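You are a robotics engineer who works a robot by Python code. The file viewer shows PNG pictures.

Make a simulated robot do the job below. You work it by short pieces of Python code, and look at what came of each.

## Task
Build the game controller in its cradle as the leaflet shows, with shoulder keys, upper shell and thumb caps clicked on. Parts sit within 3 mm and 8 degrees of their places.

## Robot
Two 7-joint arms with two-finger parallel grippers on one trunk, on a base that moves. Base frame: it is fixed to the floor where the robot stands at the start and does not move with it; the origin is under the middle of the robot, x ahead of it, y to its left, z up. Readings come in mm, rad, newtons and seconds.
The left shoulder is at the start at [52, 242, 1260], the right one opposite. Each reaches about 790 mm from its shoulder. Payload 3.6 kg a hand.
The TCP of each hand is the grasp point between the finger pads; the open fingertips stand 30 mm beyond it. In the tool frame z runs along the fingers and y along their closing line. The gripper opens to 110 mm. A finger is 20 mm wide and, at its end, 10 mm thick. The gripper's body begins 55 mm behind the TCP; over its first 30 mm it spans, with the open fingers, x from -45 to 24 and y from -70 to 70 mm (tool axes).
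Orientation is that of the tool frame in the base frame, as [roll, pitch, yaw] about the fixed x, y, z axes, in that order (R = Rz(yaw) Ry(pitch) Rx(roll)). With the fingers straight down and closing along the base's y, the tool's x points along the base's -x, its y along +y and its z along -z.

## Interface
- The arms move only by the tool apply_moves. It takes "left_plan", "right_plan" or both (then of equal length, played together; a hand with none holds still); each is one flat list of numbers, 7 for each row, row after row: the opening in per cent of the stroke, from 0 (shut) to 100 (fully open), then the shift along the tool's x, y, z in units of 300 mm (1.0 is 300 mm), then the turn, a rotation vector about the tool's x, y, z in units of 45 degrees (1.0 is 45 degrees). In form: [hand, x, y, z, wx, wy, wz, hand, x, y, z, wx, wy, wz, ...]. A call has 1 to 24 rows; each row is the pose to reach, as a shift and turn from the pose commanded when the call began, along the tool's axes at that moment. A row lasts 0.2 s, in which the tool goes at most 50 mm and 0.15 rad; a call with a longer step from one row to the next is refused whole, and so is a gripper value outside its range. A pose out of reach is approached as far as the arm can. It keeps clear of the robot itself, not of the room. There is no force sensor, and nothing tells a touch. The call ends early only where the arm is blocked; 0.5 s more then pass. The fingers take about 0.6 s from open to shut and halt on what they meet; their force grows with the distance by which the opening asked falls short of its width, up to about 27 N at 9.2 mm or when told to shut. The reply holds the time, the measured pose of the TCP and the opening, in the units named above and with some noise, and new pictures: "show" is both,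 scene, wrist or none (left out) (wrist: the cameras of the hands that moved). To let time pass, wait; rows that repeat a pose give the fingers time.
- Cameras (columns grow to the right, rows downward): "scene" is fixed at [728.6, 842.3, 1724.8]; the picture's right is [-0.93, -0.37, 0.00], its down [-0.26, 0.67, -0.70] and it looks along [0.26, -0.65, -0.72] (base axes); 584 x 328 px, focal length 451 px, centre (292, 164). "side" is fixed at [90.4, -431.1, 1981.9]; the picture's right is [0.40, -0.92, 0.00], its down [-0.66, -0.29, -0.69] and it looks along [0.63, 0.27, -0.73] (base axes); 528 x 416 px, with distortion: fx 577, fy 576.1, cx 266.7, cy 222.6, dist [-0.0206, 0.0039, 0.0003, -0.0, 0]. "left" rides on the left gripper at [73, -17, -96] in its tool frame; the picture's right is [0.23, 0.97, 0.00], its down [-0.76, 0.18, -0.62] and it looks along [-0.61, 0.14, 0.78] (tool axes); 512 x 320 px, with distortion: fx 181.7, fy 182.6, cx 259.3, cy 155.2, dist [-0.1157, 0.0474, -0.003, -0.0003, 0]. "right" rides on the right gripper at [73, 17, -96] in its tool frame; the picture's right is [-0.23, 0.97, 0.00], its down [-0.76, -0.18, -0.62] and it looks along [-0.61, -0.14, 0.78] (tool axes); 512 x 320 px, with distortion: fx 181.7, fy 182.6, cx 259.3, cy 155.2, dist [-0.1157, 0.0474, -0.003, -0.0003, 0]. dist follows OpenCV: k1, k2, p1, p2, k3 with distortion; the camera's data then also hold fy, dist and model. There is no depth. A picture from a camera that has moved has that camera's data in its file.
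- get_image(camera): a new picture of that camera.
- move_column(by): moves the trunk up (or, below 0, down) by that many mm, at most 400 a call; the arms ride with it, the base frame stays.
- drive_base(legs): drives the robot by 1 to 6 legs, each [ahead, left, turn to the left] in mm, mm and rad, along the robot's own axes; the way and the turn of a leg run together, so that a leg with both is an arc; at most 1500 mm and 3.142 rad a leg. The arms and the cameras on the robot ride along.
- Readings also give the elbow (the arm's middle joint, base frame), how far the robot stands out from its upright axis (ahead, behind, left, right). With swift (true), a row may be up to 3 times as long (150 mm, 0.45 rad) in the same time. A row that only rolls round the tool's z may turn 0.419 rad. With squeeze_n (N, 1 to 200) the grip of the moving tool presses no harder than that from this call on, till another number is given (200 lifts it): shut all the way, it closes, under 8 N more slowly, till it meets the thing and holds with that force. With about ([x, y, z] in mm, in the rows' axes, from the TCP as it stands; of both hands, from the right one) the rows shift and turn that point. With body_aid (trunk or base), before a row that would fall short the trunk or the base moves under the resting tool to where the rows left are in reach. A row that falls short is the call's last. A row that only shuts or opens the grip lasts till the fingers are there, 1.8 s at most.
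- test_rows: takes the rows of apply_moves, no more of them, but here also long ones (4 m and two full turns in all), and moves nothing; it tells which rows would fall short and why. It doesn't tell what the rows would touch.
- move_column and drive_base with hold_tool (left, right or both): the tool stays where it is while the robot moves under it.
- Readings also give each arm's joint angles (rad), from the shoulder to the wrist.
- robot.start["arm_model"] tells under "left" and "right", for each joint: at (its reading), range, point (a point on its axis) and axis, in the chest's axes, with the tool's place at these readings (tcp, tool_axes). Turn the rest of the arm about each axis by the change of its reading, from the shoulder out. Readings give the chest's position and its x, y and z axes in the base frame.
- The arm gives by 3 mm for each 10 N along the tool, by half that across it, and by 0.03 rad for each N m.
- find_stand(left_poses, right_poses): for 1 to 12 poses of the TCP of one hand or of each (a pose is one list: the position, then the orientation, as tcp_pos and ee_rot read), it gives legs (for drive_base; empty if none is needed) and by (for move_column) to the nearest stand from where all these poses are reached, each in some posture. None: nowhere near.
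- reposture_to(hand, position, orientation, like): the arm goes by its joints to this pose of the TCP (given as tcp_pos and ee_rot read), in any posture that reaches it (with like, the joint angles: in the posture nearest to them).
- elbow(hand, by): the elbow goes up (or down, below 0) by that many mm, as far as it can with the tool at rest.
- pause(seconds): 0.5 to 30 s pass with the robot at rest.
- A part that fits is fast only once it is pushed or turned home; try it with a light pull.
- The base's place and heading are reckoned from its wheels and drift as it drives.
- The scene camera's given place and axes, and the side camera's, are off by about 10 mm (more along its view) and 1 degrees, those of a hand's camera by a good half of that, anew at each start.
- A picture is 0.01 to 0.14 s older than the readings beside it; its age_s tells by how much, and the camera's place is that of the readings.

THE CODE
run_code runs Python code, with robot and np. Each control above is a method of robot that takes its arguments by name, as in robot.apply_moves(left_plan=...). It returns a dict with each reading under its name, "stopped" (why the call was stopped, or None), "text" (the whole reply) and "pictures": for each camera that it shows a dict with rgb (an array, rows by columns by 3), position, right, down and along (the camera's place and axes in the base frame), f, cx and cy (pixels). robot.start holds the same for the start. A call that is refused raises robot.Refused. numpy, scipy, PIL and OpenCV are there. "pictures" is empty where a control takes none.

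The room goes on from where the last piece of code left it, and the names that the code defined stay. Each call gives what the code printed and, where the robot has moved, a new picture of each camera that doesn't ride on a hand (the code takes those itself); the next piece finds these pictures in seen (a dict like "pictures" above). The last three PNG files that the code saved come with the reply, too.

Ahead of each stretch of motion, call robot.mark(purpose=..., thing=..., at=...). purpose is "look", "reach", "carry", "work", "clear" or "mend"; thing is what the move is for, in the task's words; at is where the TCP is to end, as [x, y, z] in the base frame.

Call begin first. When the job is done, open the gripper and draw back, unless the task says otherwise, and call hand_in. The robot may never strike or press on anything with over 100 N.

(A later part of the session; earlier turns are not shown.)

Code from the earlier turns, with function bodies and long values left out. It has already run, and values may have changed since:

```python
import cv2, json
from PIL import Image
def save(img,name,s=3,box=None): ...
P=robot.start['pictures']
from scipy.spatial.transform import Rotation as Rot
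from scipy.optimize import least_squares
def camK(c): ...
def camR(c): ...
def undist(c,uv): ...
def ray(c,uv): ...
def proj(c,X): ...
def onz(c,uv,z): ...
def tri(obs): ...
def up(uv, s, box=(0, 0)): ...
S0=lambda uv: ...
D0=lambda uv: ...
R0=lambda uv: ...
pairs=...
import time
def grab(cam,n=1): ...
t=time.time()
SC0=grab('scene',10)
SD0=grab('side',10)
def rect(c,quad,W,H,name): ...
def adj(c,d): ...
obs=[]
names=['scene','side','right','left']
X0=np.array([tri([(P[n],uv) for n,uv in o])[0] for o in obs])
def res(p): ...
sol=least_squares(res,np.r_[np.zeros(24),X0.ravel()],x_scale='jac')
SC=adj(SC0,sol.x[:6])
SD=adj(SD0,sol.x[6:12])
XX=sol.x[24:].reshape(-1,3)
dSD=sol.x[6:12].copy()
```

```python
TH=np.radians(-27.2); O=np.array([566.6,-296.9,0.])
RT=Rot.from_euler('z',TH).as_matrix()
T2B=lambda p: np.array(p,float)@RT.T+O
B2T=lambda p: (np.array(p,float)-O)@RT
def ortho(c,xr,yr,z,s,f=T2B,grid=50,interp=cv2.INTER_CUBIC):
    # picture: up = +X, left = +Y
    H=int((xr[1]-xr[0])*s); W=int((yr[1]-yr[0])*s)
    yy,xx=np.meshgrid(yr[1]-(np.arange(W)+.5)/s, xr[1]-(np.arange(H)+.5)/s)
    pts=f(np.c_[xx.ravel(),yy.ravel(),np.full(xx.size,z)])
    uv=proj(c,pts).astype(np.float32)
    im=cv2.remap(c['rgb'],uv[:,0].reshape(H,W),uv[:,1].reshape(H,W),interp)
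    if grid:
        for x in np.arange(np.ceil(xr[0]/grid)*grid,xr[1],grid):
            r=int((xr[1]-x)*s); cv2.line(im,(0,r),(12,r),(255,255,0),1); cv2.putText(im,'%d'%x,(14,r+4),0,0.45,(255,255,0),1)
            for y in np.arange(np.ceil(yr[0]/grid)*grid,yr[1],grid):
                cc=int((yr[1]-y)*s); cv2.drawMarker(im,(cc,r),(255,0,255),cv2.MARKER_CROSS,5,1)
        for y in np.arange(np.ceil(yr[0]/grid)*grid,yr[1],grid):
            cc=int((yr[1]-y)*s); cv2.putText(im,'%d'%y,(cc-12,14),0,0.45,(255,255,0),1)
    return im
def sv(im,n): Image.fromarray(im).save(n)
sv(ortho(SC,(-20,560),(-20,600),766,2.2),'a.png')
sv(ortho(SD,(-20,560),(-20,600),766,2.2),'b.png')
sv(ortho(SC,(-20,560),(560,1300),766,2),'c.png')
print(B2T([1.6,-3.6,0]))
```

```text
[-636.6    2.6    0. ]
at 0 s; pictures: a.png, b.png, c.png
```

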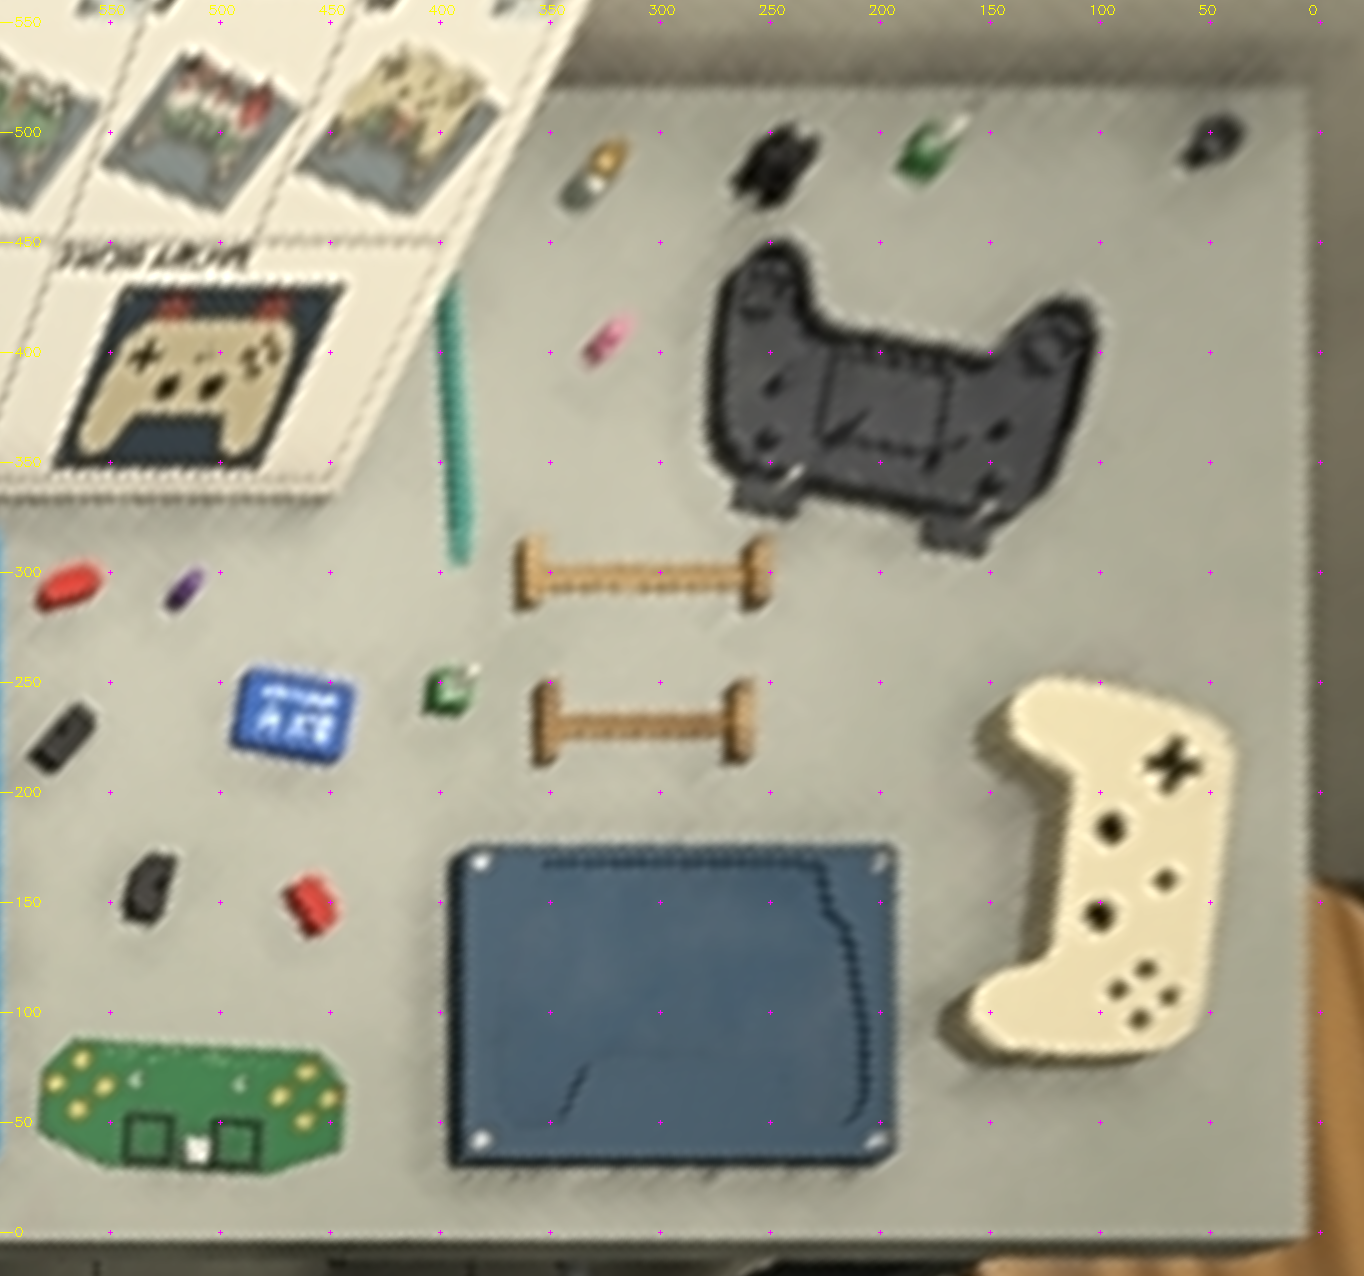

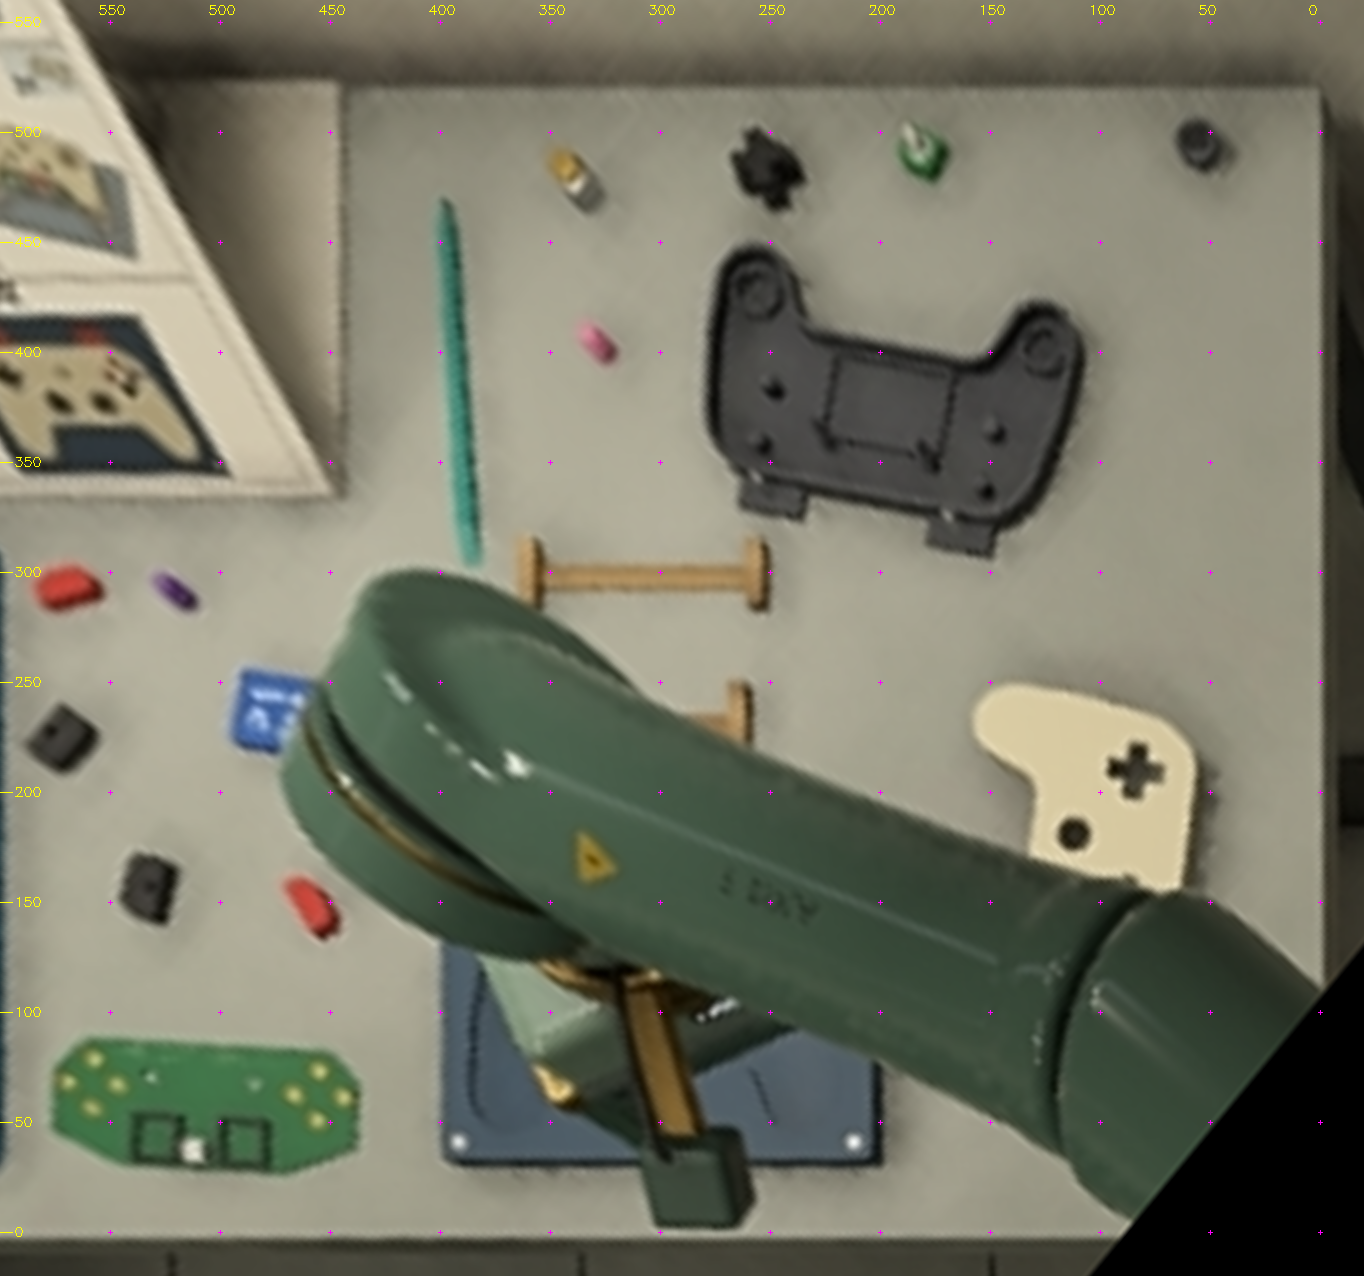

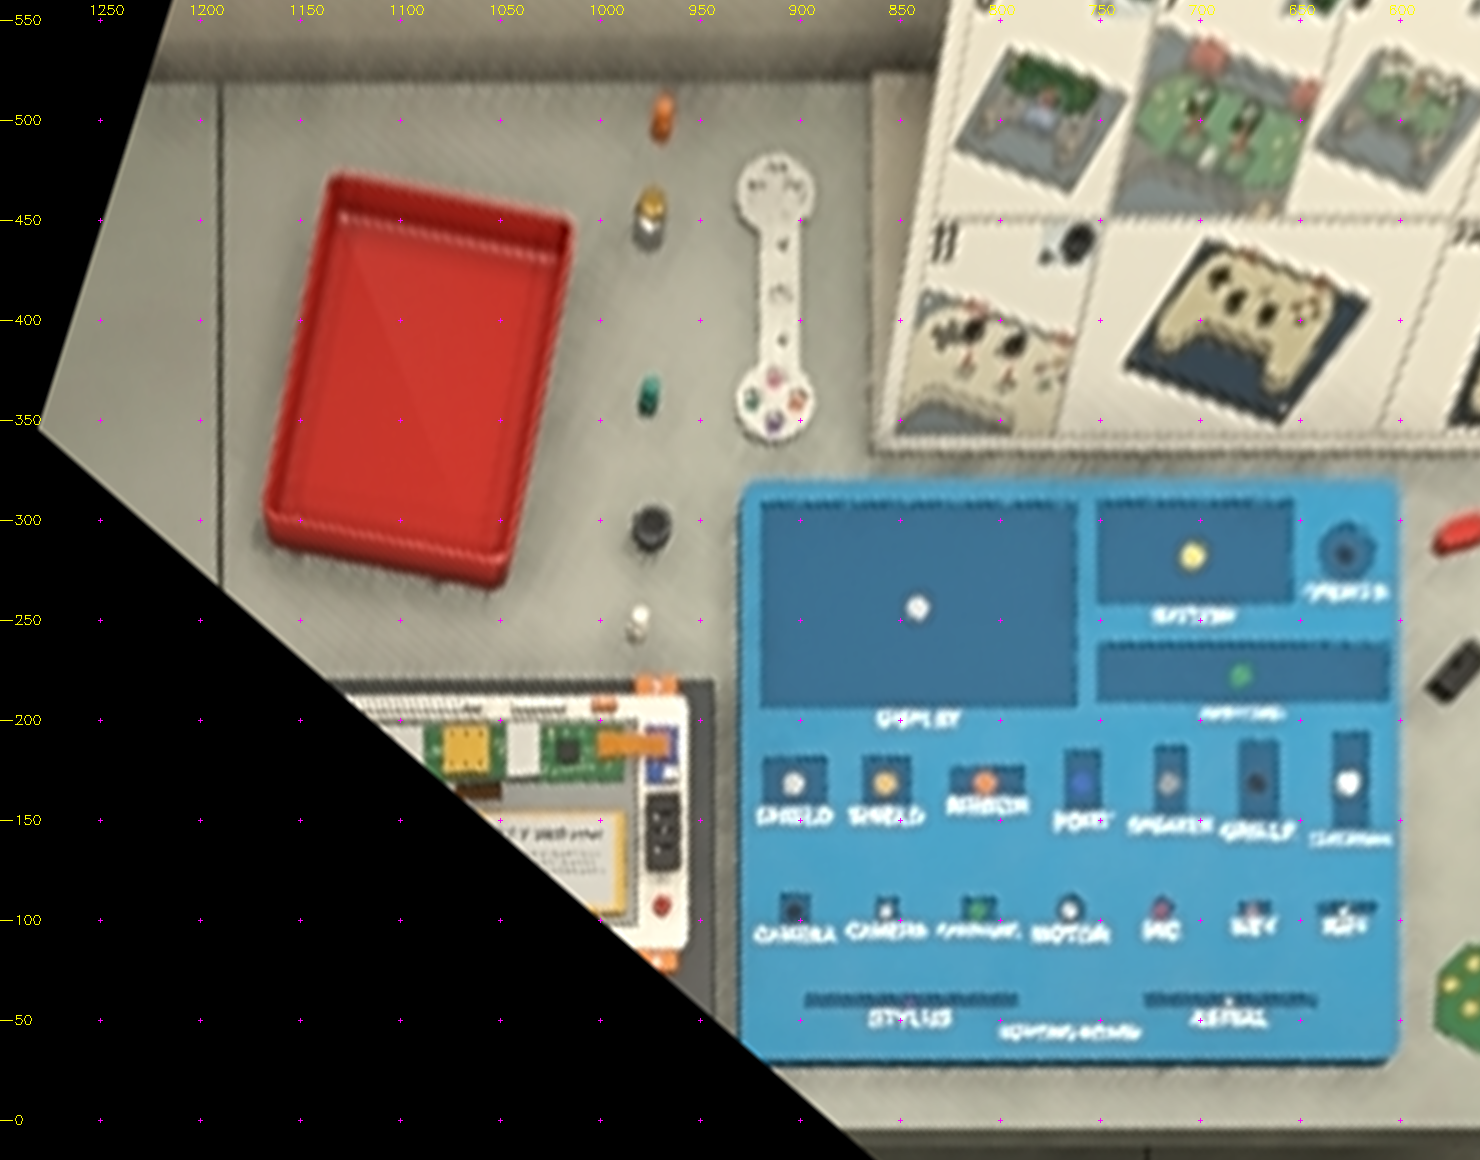

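```python
ZT=760.
Rdown=np.array([[-1,0,0],[0,1,0],[0,0,-1.]])
def Rtool(yaw=0,tilt=0,roll=0):
    # table frame; tilt>0: fingers point ahead (away from the camera side)
    return Rot.from_euler('z',yaw,degrees=True).as_matrix()@Rot.from_euler('x',roll,degrees=True).as_matrix()@Rot.from_euler('y',-tilt,degrees=True).as_matrix()@Rdown
def poseB(pT,R):
    return list(T2B(pT))+list(Rot.from_matrix(RT@R).as_euler('xyz'))
def tip(x,y,z,yaw=0,tilt=0):
    R=Rtool(yaw,tilt); return poseB(np.array([x,y,ZT+z])-30*R[:,2],R)
print(Rtool(0,25)[:,2])
np.set_printoptions(precision=2)
def fs(**k):
    r=robot.find_stand(**k); print(r['text'])
    return r
RP=[tip(102,297,10),tip(375,195,3),tip(495,52,3,0,25),tip(478,335,3,0,25),tip(490,181,3,0,25),tip(165,100,3),tip(102,297,30,0,25)]
LP=[tip(102,297,30,0,25),tip(500,969,3,0,25),tip(247,981,3,0,25),tip(102,297,30,0,0)]
fs(right_poses=RP); fs(left_poses=LP); r=fs(left_poses=LP,right_poses=RP); print(r.keys())
```

```text
[ 0.4  0.  -0.9]
legs: [[450.0, 0.0, 0.0], [0.0, 0.0, 0.262]]
by: -100.0
legs: [[675.0, 300.0, 0.0], [0.0, 0.0, -1.047]]
by: -200.0
legs: None
by: None
dict_keys(['stopped', 'text', 'legs', 'by', 'pictures'])
at 0 s; pictures: scene, side
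```

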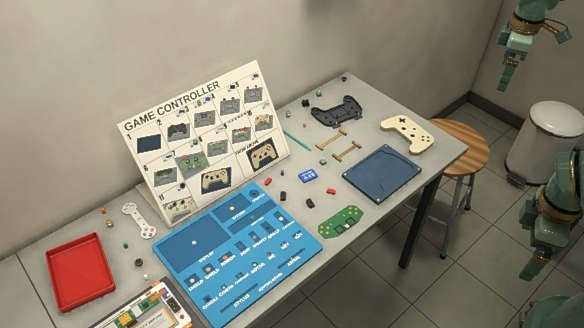

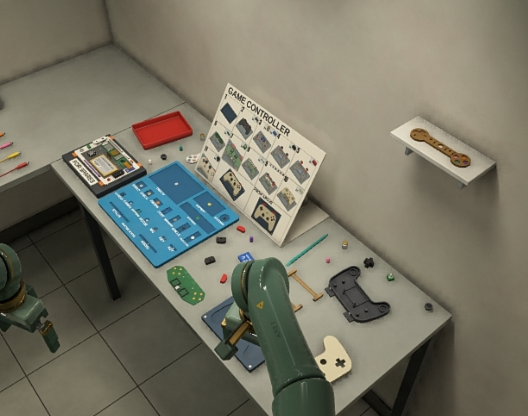

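```python
AM=robot.start['arm_model']
def rotm(a,t):
    K=np.array([[0,-a[2],a[1]],[a[2],0,-a[0]],[-a[1],a[0],0]]); return np.eye(3)+np.sin(t)*K+(1-np.cos(t))*K@K
ARM={}
for h in('left','right'):
    m=AM[h]; ax=np.array(m['axis']); ax/=np.linalg.norm(ax,axis=1,keepdims=True)
    ta=np.array(m['tool_axes']).T; U,S,V=np.linalg.svd(ta)
    ARM[h]=dict(at=np.array(m['at']),rng=np.array(m['range']),pt=np.array(m['point']),ax=ax,tcp=np.array(m['tcp']),R=U@V)
def fk(h,q,jac=False):
    m=ARM[h]; R=np.eye(3); t=np.zeros(3); pts=[];axs=[]
    for i in range(7):
        pts.append(R@m['pt'][i]+t); axs.append(R@m['ax'][i])
        Ri=rotm(m['ax'][i],q[i]-m['at'][i]); ti=m['pt'][i]-Ri@m['pt'][i]
        t=R@ti+t; R=R@Ri
    p=R@m['tcp']+t; Rt=R@m['R']
    if jac:
        pts=np.array(pts);axs=np.array(axs)
        return p,Rt,np.r_[np.cross(axs,p-pts).T,axs.T*200],pts
    return p,Rt
def ik(h,p,R,q0=None,it=60,marg=0.03):
    m=ARM[h]; q=np.array(m['at'] if q0 is None else q0,float)
    for k in range(it):
        pp,RR,J,pts=fk(h,q,True)
        e=np.r_[p-pp,Rot.from_matrix(R@RR.T).as_rotvec()*200]
        if np.linalg.norm(e)<0.3: break
        lo=m['rng'][:,0]+marg; hi=m['rng'][:,1]-marg
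        dq=J.T@np.linalg.solve(J@J.T+100*np.eye(6),e)
        bad=((q<=lo)&(dq<0))|((q>=hi)&(dq>0))
        if bad.any():
            J=J.copy();J[:,bad]=0; dq=J.T@np.linalg.solve(J@J.T+100*np.eye(6),e)
        dq*=min(1,0.3/max(np.abs(dq).max(),1e-9)); q=np.clip(q+dq,lo,hi)
    return q,np.linalg.norm(e),pts
st=robot.start
Rc=np.array(st['chest axes']).T; pc=np.array(st['chest position'])
for h in('left','right'):
    p,R=fk(h,st[h+'_joint angles']); print(Rc@p+pc,st[h+'_tcp_pos'],Rot.from_matrix(Rc@R).as_euler('xyz'))
    m=ARM[h]; print(np.linalg.norm(m['pt'][3]-m['pt'][1]),np.linalg.norm(m['pt'][5]-m['pt'][3]),np.linalg.norm(m['tcp']-m['pt'][5]))
    for a in (0.035,0.3,0.6,1,1.5,2,2.5):
        q=m['at'].copy(); q[3]=a; pts=fk(h,q,True)[3]; print(a,np.linalg.norm(pts[5]-pts[1]).round(),end='; ')
    print()
# probe the trunk's bow with far poses
for x in (600,650,700,750,800,850,900):
    r=robot.find_stand(right_poses=[[x,-242,793,np.pi,0,np.pi]]); print(x,r['legs'],r['by'])
```

```text
[ 471.19  241.81 1019.2 ] [472.3, 242.8, 1016.9] [ 3.14  0.   -3.14]
313.30684639822346 289.4833501257024 189.95328373050046
0.035 601.0; 0.3 602.0; 0.6 590.0; 1 555.0; 1.5 479.0; 2 374.0; 2.5 246.0; 
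[ 568.01 -217.55 1097.37] [569.8, -216.7, 1095.5] [-3.14 -0.    3.1 ]
313.3560913721002 289.44724908003525 189.9532837305004
0.035 601.0; 0.3 602.0; 0.6 590.0; 1 555.0; 1.5 479.0; 2 374.0; 2.5 246.0; 
600 [[75.0, 0.0, 0.0]] -100.0
650 [] -300.0
700 [[75.0, 0.0, 0.0]] -300.0
750 [[225.0, 0.0, 0.0]] -100.0
800 [[150.0, 0.0, 0.0]] -300.0
850 [[225.0, 0.0, 0.0]] -300.0
900 [[375.0, 0.0, 0.0]] -100.0
at 0 s; pictures: scene, side
```

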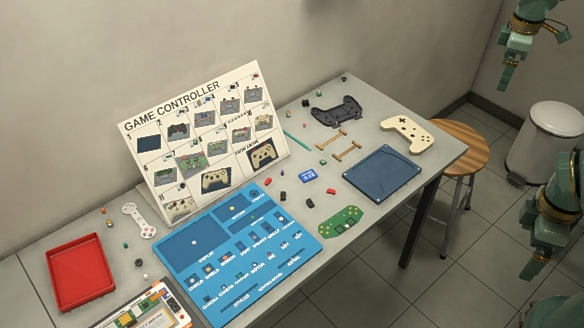

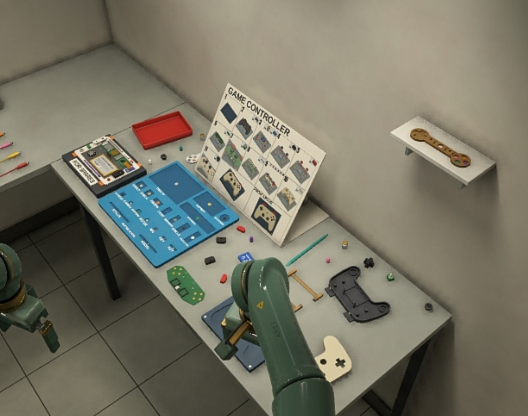

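```python
for X in (500,560,620,680,740,800):
    r=robot.find_stand(right_poses=[tip(X,350,3)],left_poses=[tip(X,800,3)])
    if r['legs']:
        l=r['legs']; print(X,B2T([l[0][0]+1.6,l[0][1]-3.6,0]),np.degrees(sum(a[2] for a in l)-TH),r['by'])
    else: print(X,None)
```

```text
500 [-139.08  511.27    0.  ] -2.8229884648551384 -200.0
560 None
620 None
680 None
740 None
800 None
at 0 s; pictures: scene, side
```

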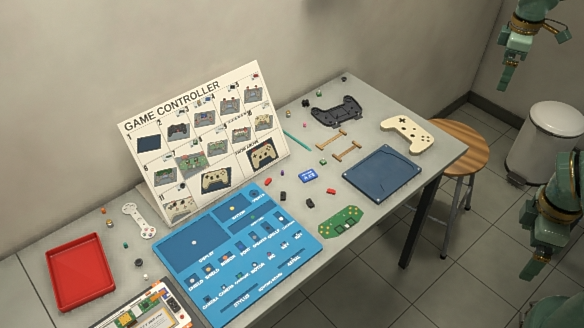

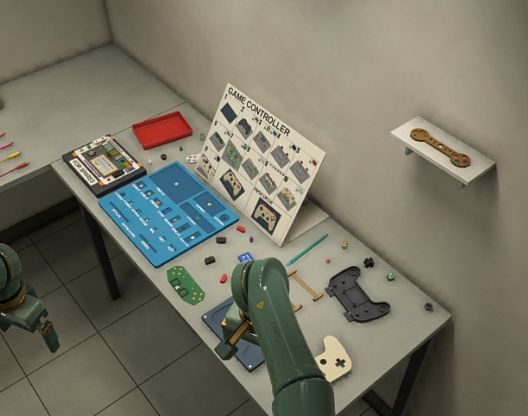

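```python
for Y in (150,300):
  for X in (500,540,580,620,680,760):
    r=robot.find_stand(right_poses=[tip(X,Y,3)])
    if r['legs']:
        l=r['legs']; print(X,Y,B2T([l[0][0]+1.6,l[0][1]-3.6,0]),np.degrees(sum(a[2] for a in l)-TH).round(),r['by'],l)
    else: print(X,Y,None)
```

```text
500 150 [-169.64  242.58    0.  ] 27.0 -200.0 [[525.0, 0.0, 0.0]]
540 150 [-137.22  343.57    0.  ] 27.0 -200.0 [[600.0, 75.0, 0.0]]
580 150 [-137.22  343.57    0.  ] 42.0 -200.0 [[600.0, 75.0, 0.0], [0.0, 0.0, 0.262]]
620 150 [-102.94  276.86    0.  ] 57.0 -100.0 [[600.0, 0.0, 0.0], [0.0, 0.0, 0.524]]
680 150 [-102.94  276.86    0.  ] 57.0 -100.0 [[600.0, 0.0, 0.0], [0.0, 0.0, 0.524]]
760 150 None
500 300 [-137.22  343.57    0.  ] 27.0 -200.0 [[600.0, 75.0, 0.0]]
540 300 [-137.22  343.57    0.  ] 27.0 -200.0 [[600.0, 75.0, 0.0]]
580 300 [-137.22  343.57    0.  ] 42.0 -200.0 [[600.0, 75.0, 0.0], [0.0, 0.0, 0.262]]
620 300 [-137.22  343.57    0.  ] 57.0 -200.0 [[600.0, 75.0, 0.0], [0.0, 0.0, 0.524]]
680 300 [-137.22  343.57    0.  ] 57.0 -200.0 [[600.0, 75.0, 0.0], [0.0, 0.0, 0.524]]
760 300 None
at 0 s; pictures: scene, side
```

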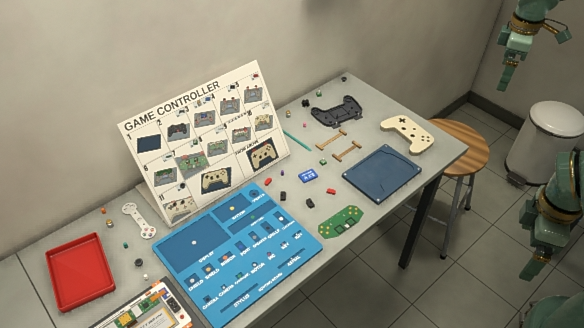

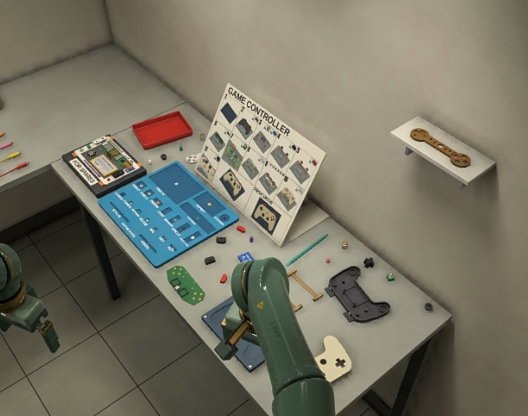

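```python
def chestT(bx,by,hd,col):
    Rz=Rot.from_euler('z',hd,degrees=True).as_matrix()
    return np.array([bx,by,0])+Rz@np.array([30,0,1262+col]), Rz@Rot.from_euler('y',0.089).as_matrix()
def wristdist(h,stand,x,y,z,yaw=0,tilt=0):
    pc,Rc=chestT(*stand); R=Rtool(yaw,tilt); w=np.array([x,y,ZT+z])-220*R[:,2]
    return np.linalg.norm(w-(pc+Rc@ARM[h]['pt'][1]))
tasks=[('right','lower',375,195,3,0,0),('right','cap',495,52,3,0,25),('right','motor',478,335,3,0,25),('right','stick',490,181,3,0,25),
('right','cr',102,297,20,0,0),('right','crT',90,250,30,0,25),
('left','crM',55,362,20,0,25),('left','crBtn',140,245,30,0,25),('left','crBtn0',140,245,30,-40,25),('left','crPad',140,297,30,0,0),('left','or',500,969,3,0,25),('left','mot',447,976,3,0,25),('left','pad',412,912,3,0,30),('left','wh',247,981,3,0,0)]
print([t[1] for t in tasks])
for stand in [(-180,520,0,-150),(-180,480,0,-150),(-180,520,-10,-150),(-200,520,-10,-150),(-200,500,-10,-200),(-220,500,-10,-200),(-200,480,-15,-200),(-200,480,-20,-150),(-240,500,-15,-200)]:
    print(stand,[int(wristdist(t[0],stand,*t[2:])) for t in tasks])
```

```text
['lower', 'cap', 'motor', 'stick', 'cr', 'crT', 'crM', 'crBtn', 'crBtn0', 'crPad', 'or', 'mot', 'pad', 'wh']
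(-180, 520, 0, -150) [528, 597, 539, 556, 258, 178, 430, 559, 513, 547, 595, 550, 484, 455]
(-180, 480, 0, -150) [523, 583, 545, 551, 264, 176, 393, 522, 477, 513, 610, 567, 498, 475]
(-180, 520, -10, -150) [568, 634, 581, 596, 297, 210, 412, 536, 487, 517, 562, 519, 452, 427]
(-200, 520, -10, -150) [587, 652, 600, 615, 316, 226, 415, 541, 494, 526, 580, 536, 469, 443]
(-200, 500, -10, -200) [576, 636, 592, 602, 304, 203, 383, 514, 466, 501, 577, 534, 462, 443]
(-220, 500, -10, -200) [596, 655, 611, 622, 324, 222, 387, 520, 474, 512, 595, 551, 480, 459]
(-200, 480, -15, -200) [596, 650, 616, 622, 328, 224, 352, 481, 432, 467, 573, 531, 457, 445]
(-200, 480, -20, -150) [625, 680, 646, 652, 361, 263, 355, 476, 427, 457, 572, 533, 461, 449]
(-240, 500, -15, -200) [637, 694, 652, 663, 364, 261, 379, 512, 466, 504, 599, 555, 484, 464]
at 0 s; pictures: none, as the robot has not moved
```

```python
S3=lambda uv: up(uv,3)
print('wall foot',B2T(onz(SC,S3([(1405,305),(1345,350),(1560,395)]),0)))
print('leg foot',B2T(onz(SC,S3([(1207,806),(1330,775),(1403,630)]),0)))
def onX(c,uv,X):
    v=ray(c,uv)@RT; o=B2T(c['position']); t=(X-o[0])/v[:,0]; return o+v*t[:,None]
print('shelf',onX(SD,[(418,116),(497,163)],540))
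print('side legs',B2T(onz(SD,[(115,297),(110,172)],0)))
print('leaflet',B2T(XX[7:11]))
print('left table',B2T(onz(SD,[(52,165),(0,185),(110,42)],760)))
save(SC,'a.png',8,(470,0,584,110)); save(SC,'b.png',6,(480,140,584,328)); save(SD,'c.png',3)
```

```text
wall foot [[  528.81 -1191.37     0.  ]
 [  525.42  -977.54     0.  ]
 [  176.77 -1180.88     0.  ]]
leg foot [[  53.07   34.62    0.  ]
 [ -33.85 -144.53    0.  ]
 [  49.99 -461.14    0.  ]]
shelf [[ 540.    241.56 1228.57]
 [ 540.     40.44 1229.45]]
side legs [[  61.32 1168.59    0.  ]
 [ 433.56 1879.6     0.  ]]
leaflet [[ 482.88  446.04 1024.49]
 [ 482.48  863.08 1024.44]
 [ 336.38  445.5   762.78]
 [ 335.99  863.03  762.97]]
left table [[   0.8  1176.67  760.  ]
 [-164.85 1192.36  760.  ]
 [ 523.21 1741.51  760.  ]]
at 0 s; pictures: a.png, b.png, c.png
```

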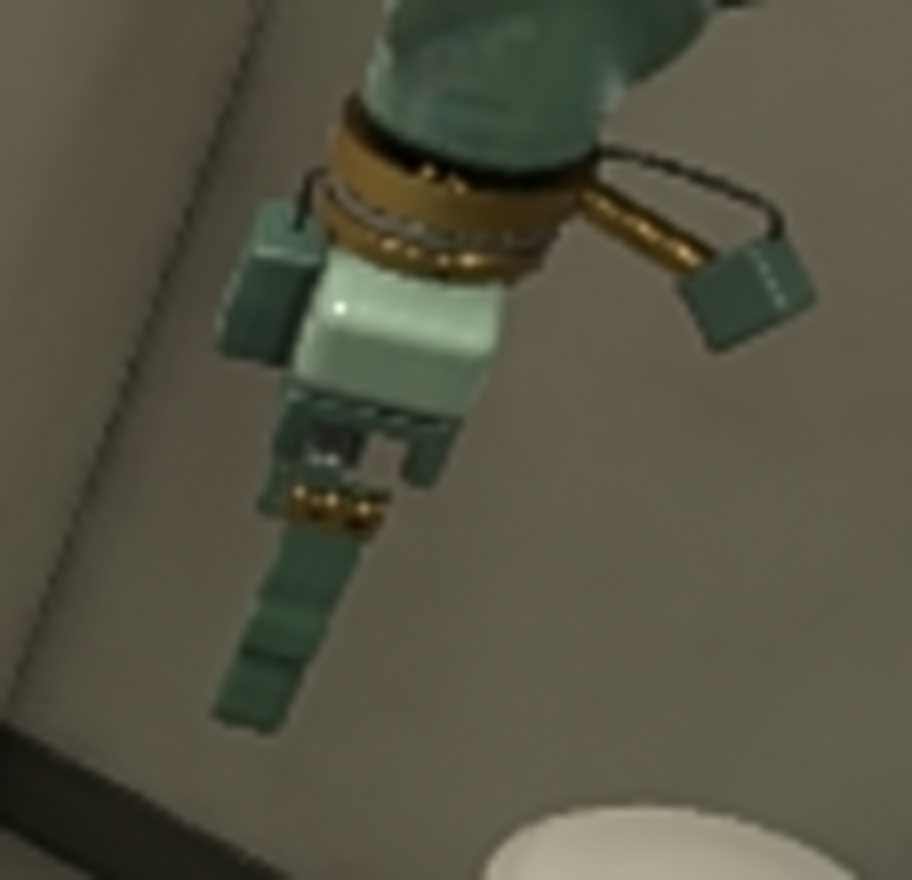

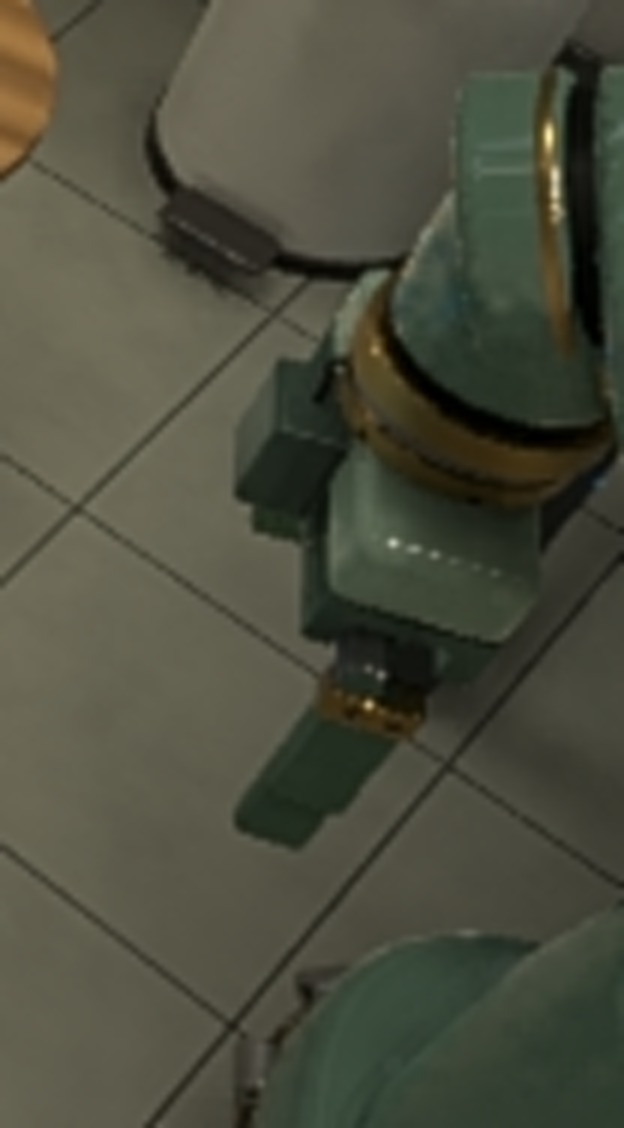

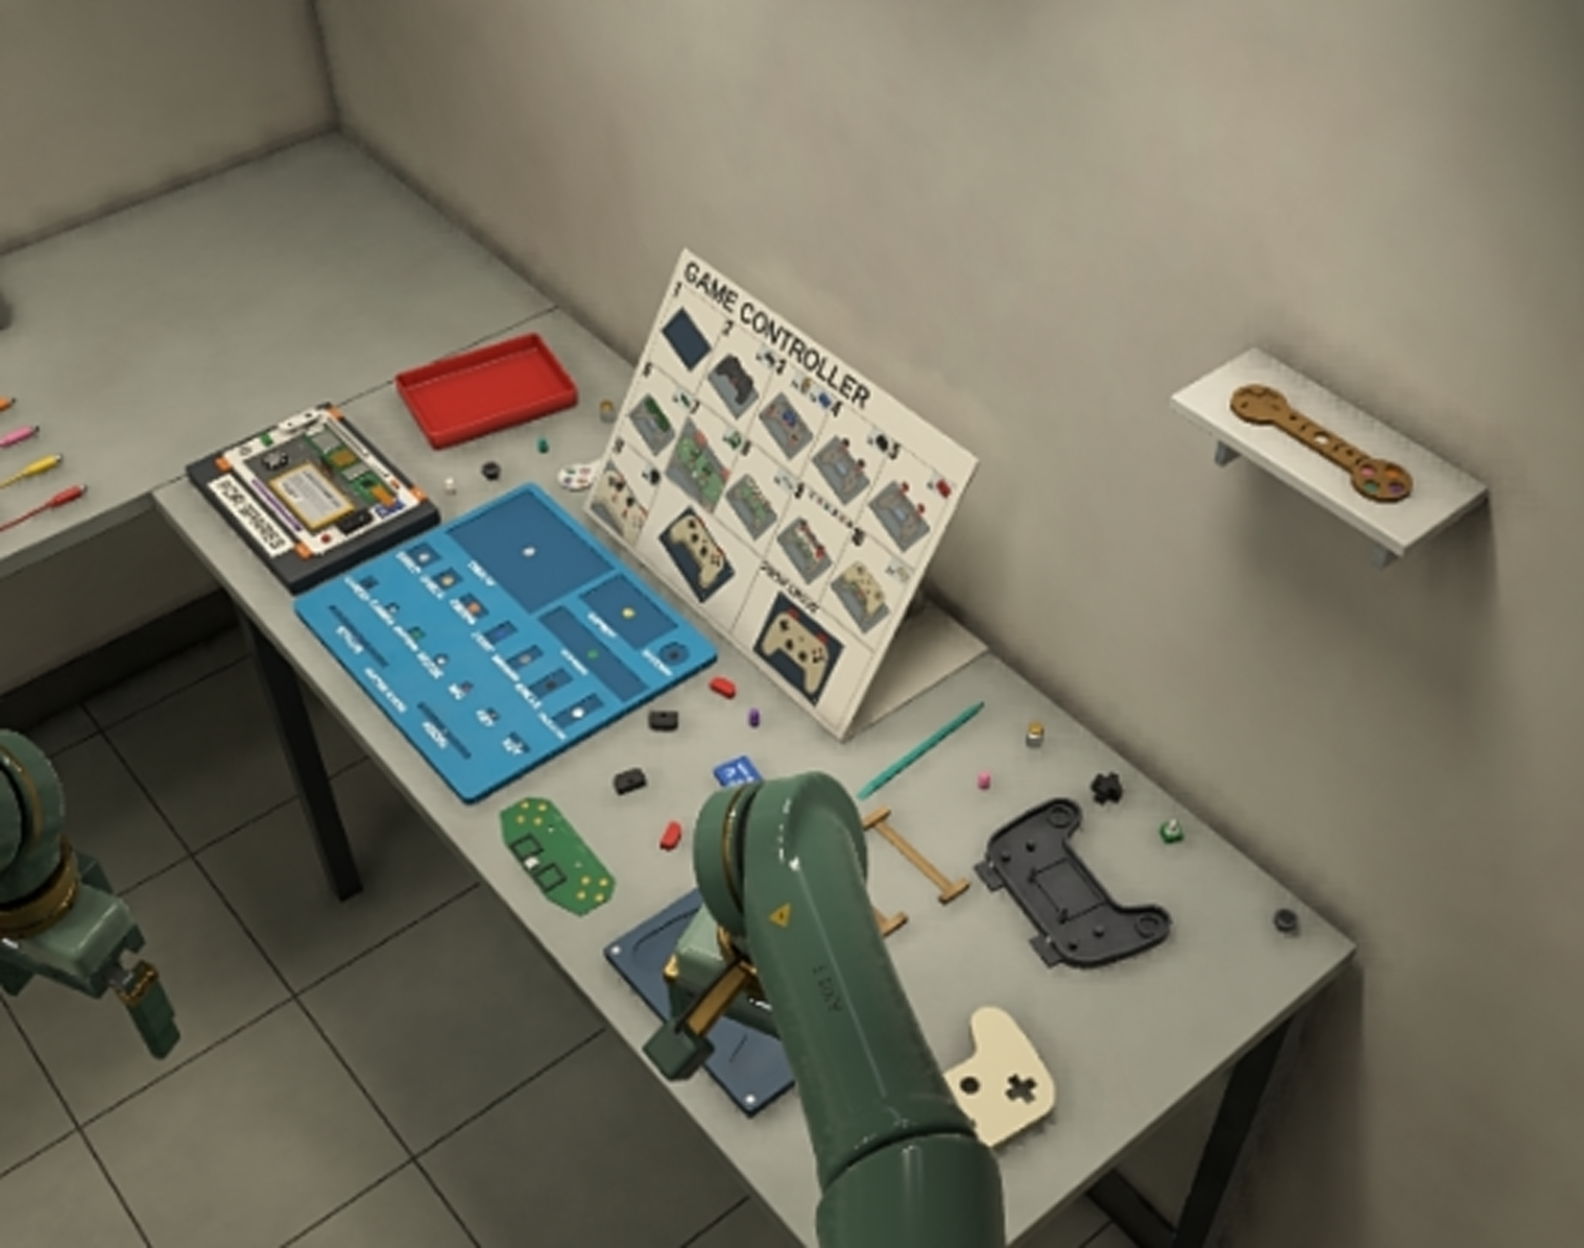

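```python
rng=np.random.default_rng(0)
def wrist_ok(h,stand,w):
    # can the wrist centre be reached within the limits of joints 1-4 (with margin)?
    pc,Rc=chestT(*stand); wl=Rc.T@(w-pc); m=ARM[h]
    d=np.linalg.norm(wl-m['pt'][1])
    if d>590 or d<290: return False
    dv=(wl-m['pt'][1])/d; s=1 if h=='left' else -1
    cross=np.degrees(np.arcsin(-s*dv[1]))
    off=np.degrees(np.arccos(np.clip((313**2+d*d-289.5**2)/(2*313*d),-1,1)))
    return cross<off+12
def feas(h,stand,x,y,z,yaws,tilt):
    return any(wrist_ok(h,stand,np.array([x,y,ZT+z])-220*Rtool(a,tilt)[:,2]) for a in yaws)
tasks={'lowerP':('right',375,195,3,[0],0),'crR':('right',102,297,20,[0],0),'motAP':('right',478,335,3,[0],20),'motApl':('right',55,232,20,[0,-45,-90],20),
'stickP':('right',490,181,3,[0,-20],20),'stickPl':('right',100,297,30,[0,-90],20),'capAP':('right',495,52,3,[-20],20),'dpadP':('right',483,252,3,[0],20),
'motBP':('left',447,976,3,[20],15),'motBpl':('left',55,362,20,[0,-45],15),'padP':('left',412,912,3,[0],20),'padPl':('left',140,297,30,[-90],20),
'orP':('left',500,969,3,[15],20),'btnPl':('left',140,245,30,[0,-45,-90],20),'whP':('left',247,981,3,[0],0),'whPl':('left',140,297,30,[0],0)}
out=[]
for bx in(-260,-230,-200,-175):
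  for by in range(420,700,40):
    for hd in range(-30,25,5):
        ok=[any(feas(t[0],(bx,by,hd,c),*t[1:]) for c in(0,-100,-200)) for t in tasks.values()]
        out.append((sum(ok),bx,by,hd,[k for k,o in zip(tasks,ok) if not o]))
out.sort(key=lambda a:-a[0])
for o in out[:25]: print(o)
```

```text
(15, -175, 420, -5, ['orP'])
(13, -175, 420, 0, ['motBP', 'orP', 'whPl'])
(13, -175, 460, -10, ['motAP', 'stickP', 'capAP'])
(13, -175, 460, -5, ['capAP', 'orP', 'whPl'])
(13, -175, 460, 0, ['orP', 'btnPl', 'whPl'])
(13, -175, 500, -5, ['capAP', 'btnPl', 'whPl'])
(12, -200, 420, 0, ['capAP', 'motBP', 'orP', 'whPl'])
(12, -200, 420, 5, ['motBP', 'orP', 'btnPl', 'whPl'])
(12, -175, 420, -15, ['motAP', 'stickP', 'capAP', 'dpadP'])
(12, -175, 420, -10, ['motAP', 'stickP', 'capAP', 'orP'])
(12, -175, 420, 5, ['motBP', 'orP', 'btnPl', 'whPl'])
(12, -175, 420, 10, ['motBP', 'orP', 'btnPl', 'whPl'])
(12, -175, 460, -15, ['motAP', 'stickP', 'capAP', 'dpadP'])
(12, -175, 500, -10, ['stickP', 'capAP', 'btnPl', 'whPl'])
(12, -175, 500, 0, ['padPl', 'orP', 'btnPl', 'whPl'])
(12, -175, 540, -10, ['stickP', 'capAP', 'btnPl', 'whPl'])
(11, -260, 540, -30, ['lowerP', 'motAP', 'stickP', 'capAP', 'dpadP'])
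(11, -260, 540, -25, ['lowerP', 'motAP', 'stickP', 'capAP', 'dpadP'])
(11, -260, 580, -30, ['lowerP', 'motAP', 'stickP', 'capAP', 'dpadP'])
(11, -230, 420, 10, ['motBP', 'padP', 'orP', 'btnPl', 'whPl'])
(11, -230, 460, -30, ['lowerP', 'motAP', 'stickP', 'capAP', 'dpadP'])
(11, -230, 500, -30, ['lowerP', 'motAP', 'stickP', 'capAP', 'dpadP'])
(11, -230, 500, -25, ['lowerP', 'motAP', 'stickP', 'capAP', 'dpadP'])
(11, -230, 500, -20, ['lowerP', 'motAP', 'stickP', 'capAP', 'dpadP'])
(11, -230, 540, -30, ['lowerP', 'motAP', 'stickP', 'capAP', 'dpadP'])
at 0 s; pictures: none, as the robot has not moved
```

```python
ST={k:v for k,v in robot.start.items() if k!='pictures'}
def upd(r):
    for k,v in r.items():
        if k!='pictures': ST[k]=v
    if r.get('stopped'): print('STOPPED:',r['stopped'])
    return r
def baseT():
    x,y,h=ST['robot x, y, heading']; p=B2T([x,y,0]); return p[0],p[1],np.degrees(h-TH)
def leg_to(bx,by,hd):
    x,y,h=ST['robot x, y, heading']; t=T2B([bx,by,0]); th=np.radians(hd)+TH-h
    d=np.array([[np.cos(h),np.sin(h)],[-np.sin(h),np.cos(h)]])@(t[:2]-[x,y])
    V=np.eye(2) if abs(th)<1e-6 else np.array([[np.sin(th),-(1-np.cos(th))],[1-np.cos(th),np.sin(th)]])/th
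    w=np.linalg.solve(V,d); return [float(w[0]),float(w[1]),float(th)]
def poseT(h,s=None):
    s=s or ST
    return B2T(s[h+'_tcp_pos']), RT.T@Rot.from_euler('xyz',s[h+'_ee_rot']).as_matrix()
leg=leg_to(-230,520,7); print(leg)
robot.mark(purpose='reach',thing='lower shell',at=list(T2B([360,378,1095])))
r=upd(robot.drive_base(legs=[leg])); print(r['text']); print(baseT(),poseT('left')[0],poseT('right')[0])
```

```text
[543.9674210943376, 376.3965678523312, -0.35455650890285456]
clock: 7.5
left_tcp_pos: [1124.0, 345.2, 1016.2]
left_ee_rot: [3.141, -0.002, 2.791]
left_opening: 109.9
left_joint angles: [1.208, 0.794, -1.124, 1.778, 2.039, -2.162, 1.644]
left_elbow: [1004.1, 604.8, 1167.0]
right_tcp_pos: [1055.8, -119.2, 1096.6]
right_ee_rot: [3.141, -0.002, 2.743]
right_opening: 110.0
right_joint angles: [1.876, 0.534, -1.864, 1.262, -1.88, 1.756, -2.951]
right_elbow: [775.1, -187.1, 1311.6]
trunk travel left (down, up): [-375.0, 388.0]
robot x, y, heading: [595.7, 280.8, -0.351]
stands out: [619.0, 320.0, 521.0, 451.0]
chest position: [627.5, 270.6, 1261.5]
chest axes: [[0.9347, -0.3438, -0.0896], [0.3452, 0.9385, -0.0001], [0.0842, -0.0308, 0.996]]
(np.float64(-238.18345599903085), np.float64(527.1173885277907), np.float64(7.089181390908106)) [ 202.26  825.88 1016.2 ] [ 353.88  381.66 1096.6 ]
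at 8 s; pictures: scene, side
```

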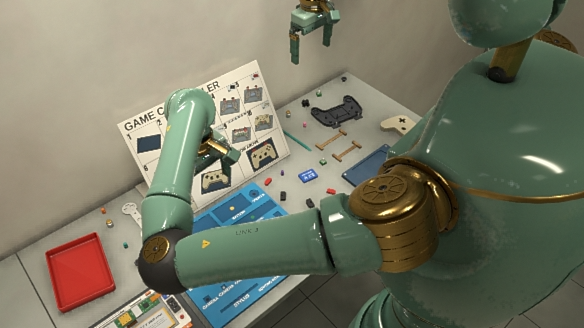

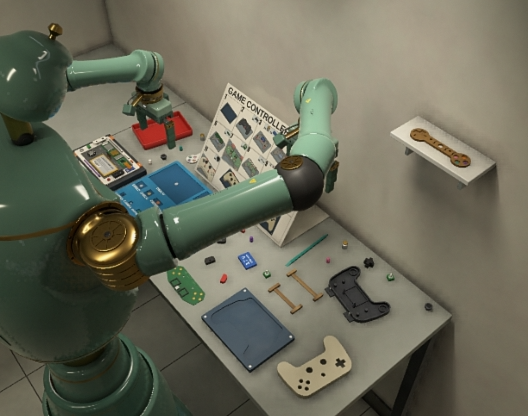

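```python
LOG=[]
def snap(h,n=3,tag=''):
    c=grab(h,n); c['hand']=h; c['st']=dict(ST); c['tag']=tag; c['id']=len(LOG); LOG.append(c); return c
cR1=snap('right'); cL1=snap('left'); SD1=adj(grab('side',6),dSD)
print({k:v for k,v in cR1.items() if k not in('rgb','st','rs')})
for i in range(4):
    p=robot.get_image(camera='right')['pictures']['right']; print(p['position'],np.array(p['along'])*1000)
save(cR1,'a.png',3); save(cL1,'b.png',3); sv(ortho(SD1,(-20,560),(-20,600),766,2.2),'c.png')
```

```text
{'position': array([ 995.8,  -75.3, 1191.9]), 'right': array([ 0.59,  0.81, -0.  ]), 'down': array([ 0.63, -0.46,  0.62]), 'along': array([ 0.5 , -0.37, -0.78]), 'f': 181.7, 'cx': 259.3, 'cy': 155.2, 'fy': 182.6, 'dist': array([-0.12,  0.05, -0.  , -0.  ,  0.  ]), 'model': 'radial', 'age_s': 0.051, 'hand': 'right', 'tag': '', 'id': 0}
[ 995.8  -75.3 1191.9] [ 501.7 -366.5 -783.6]
[ 995.8  -75.3 1191.9] [ 501.7 -366.5 -783.6]
[ 995.8  -75.3 1191.9] [ 501.7 -366.5 -783.6]
[ 995.8  -75.3 1191.9] [ 501.7 -366.5 -783.6]
at 8 s; pictures: a.png, b.png, c.png
```

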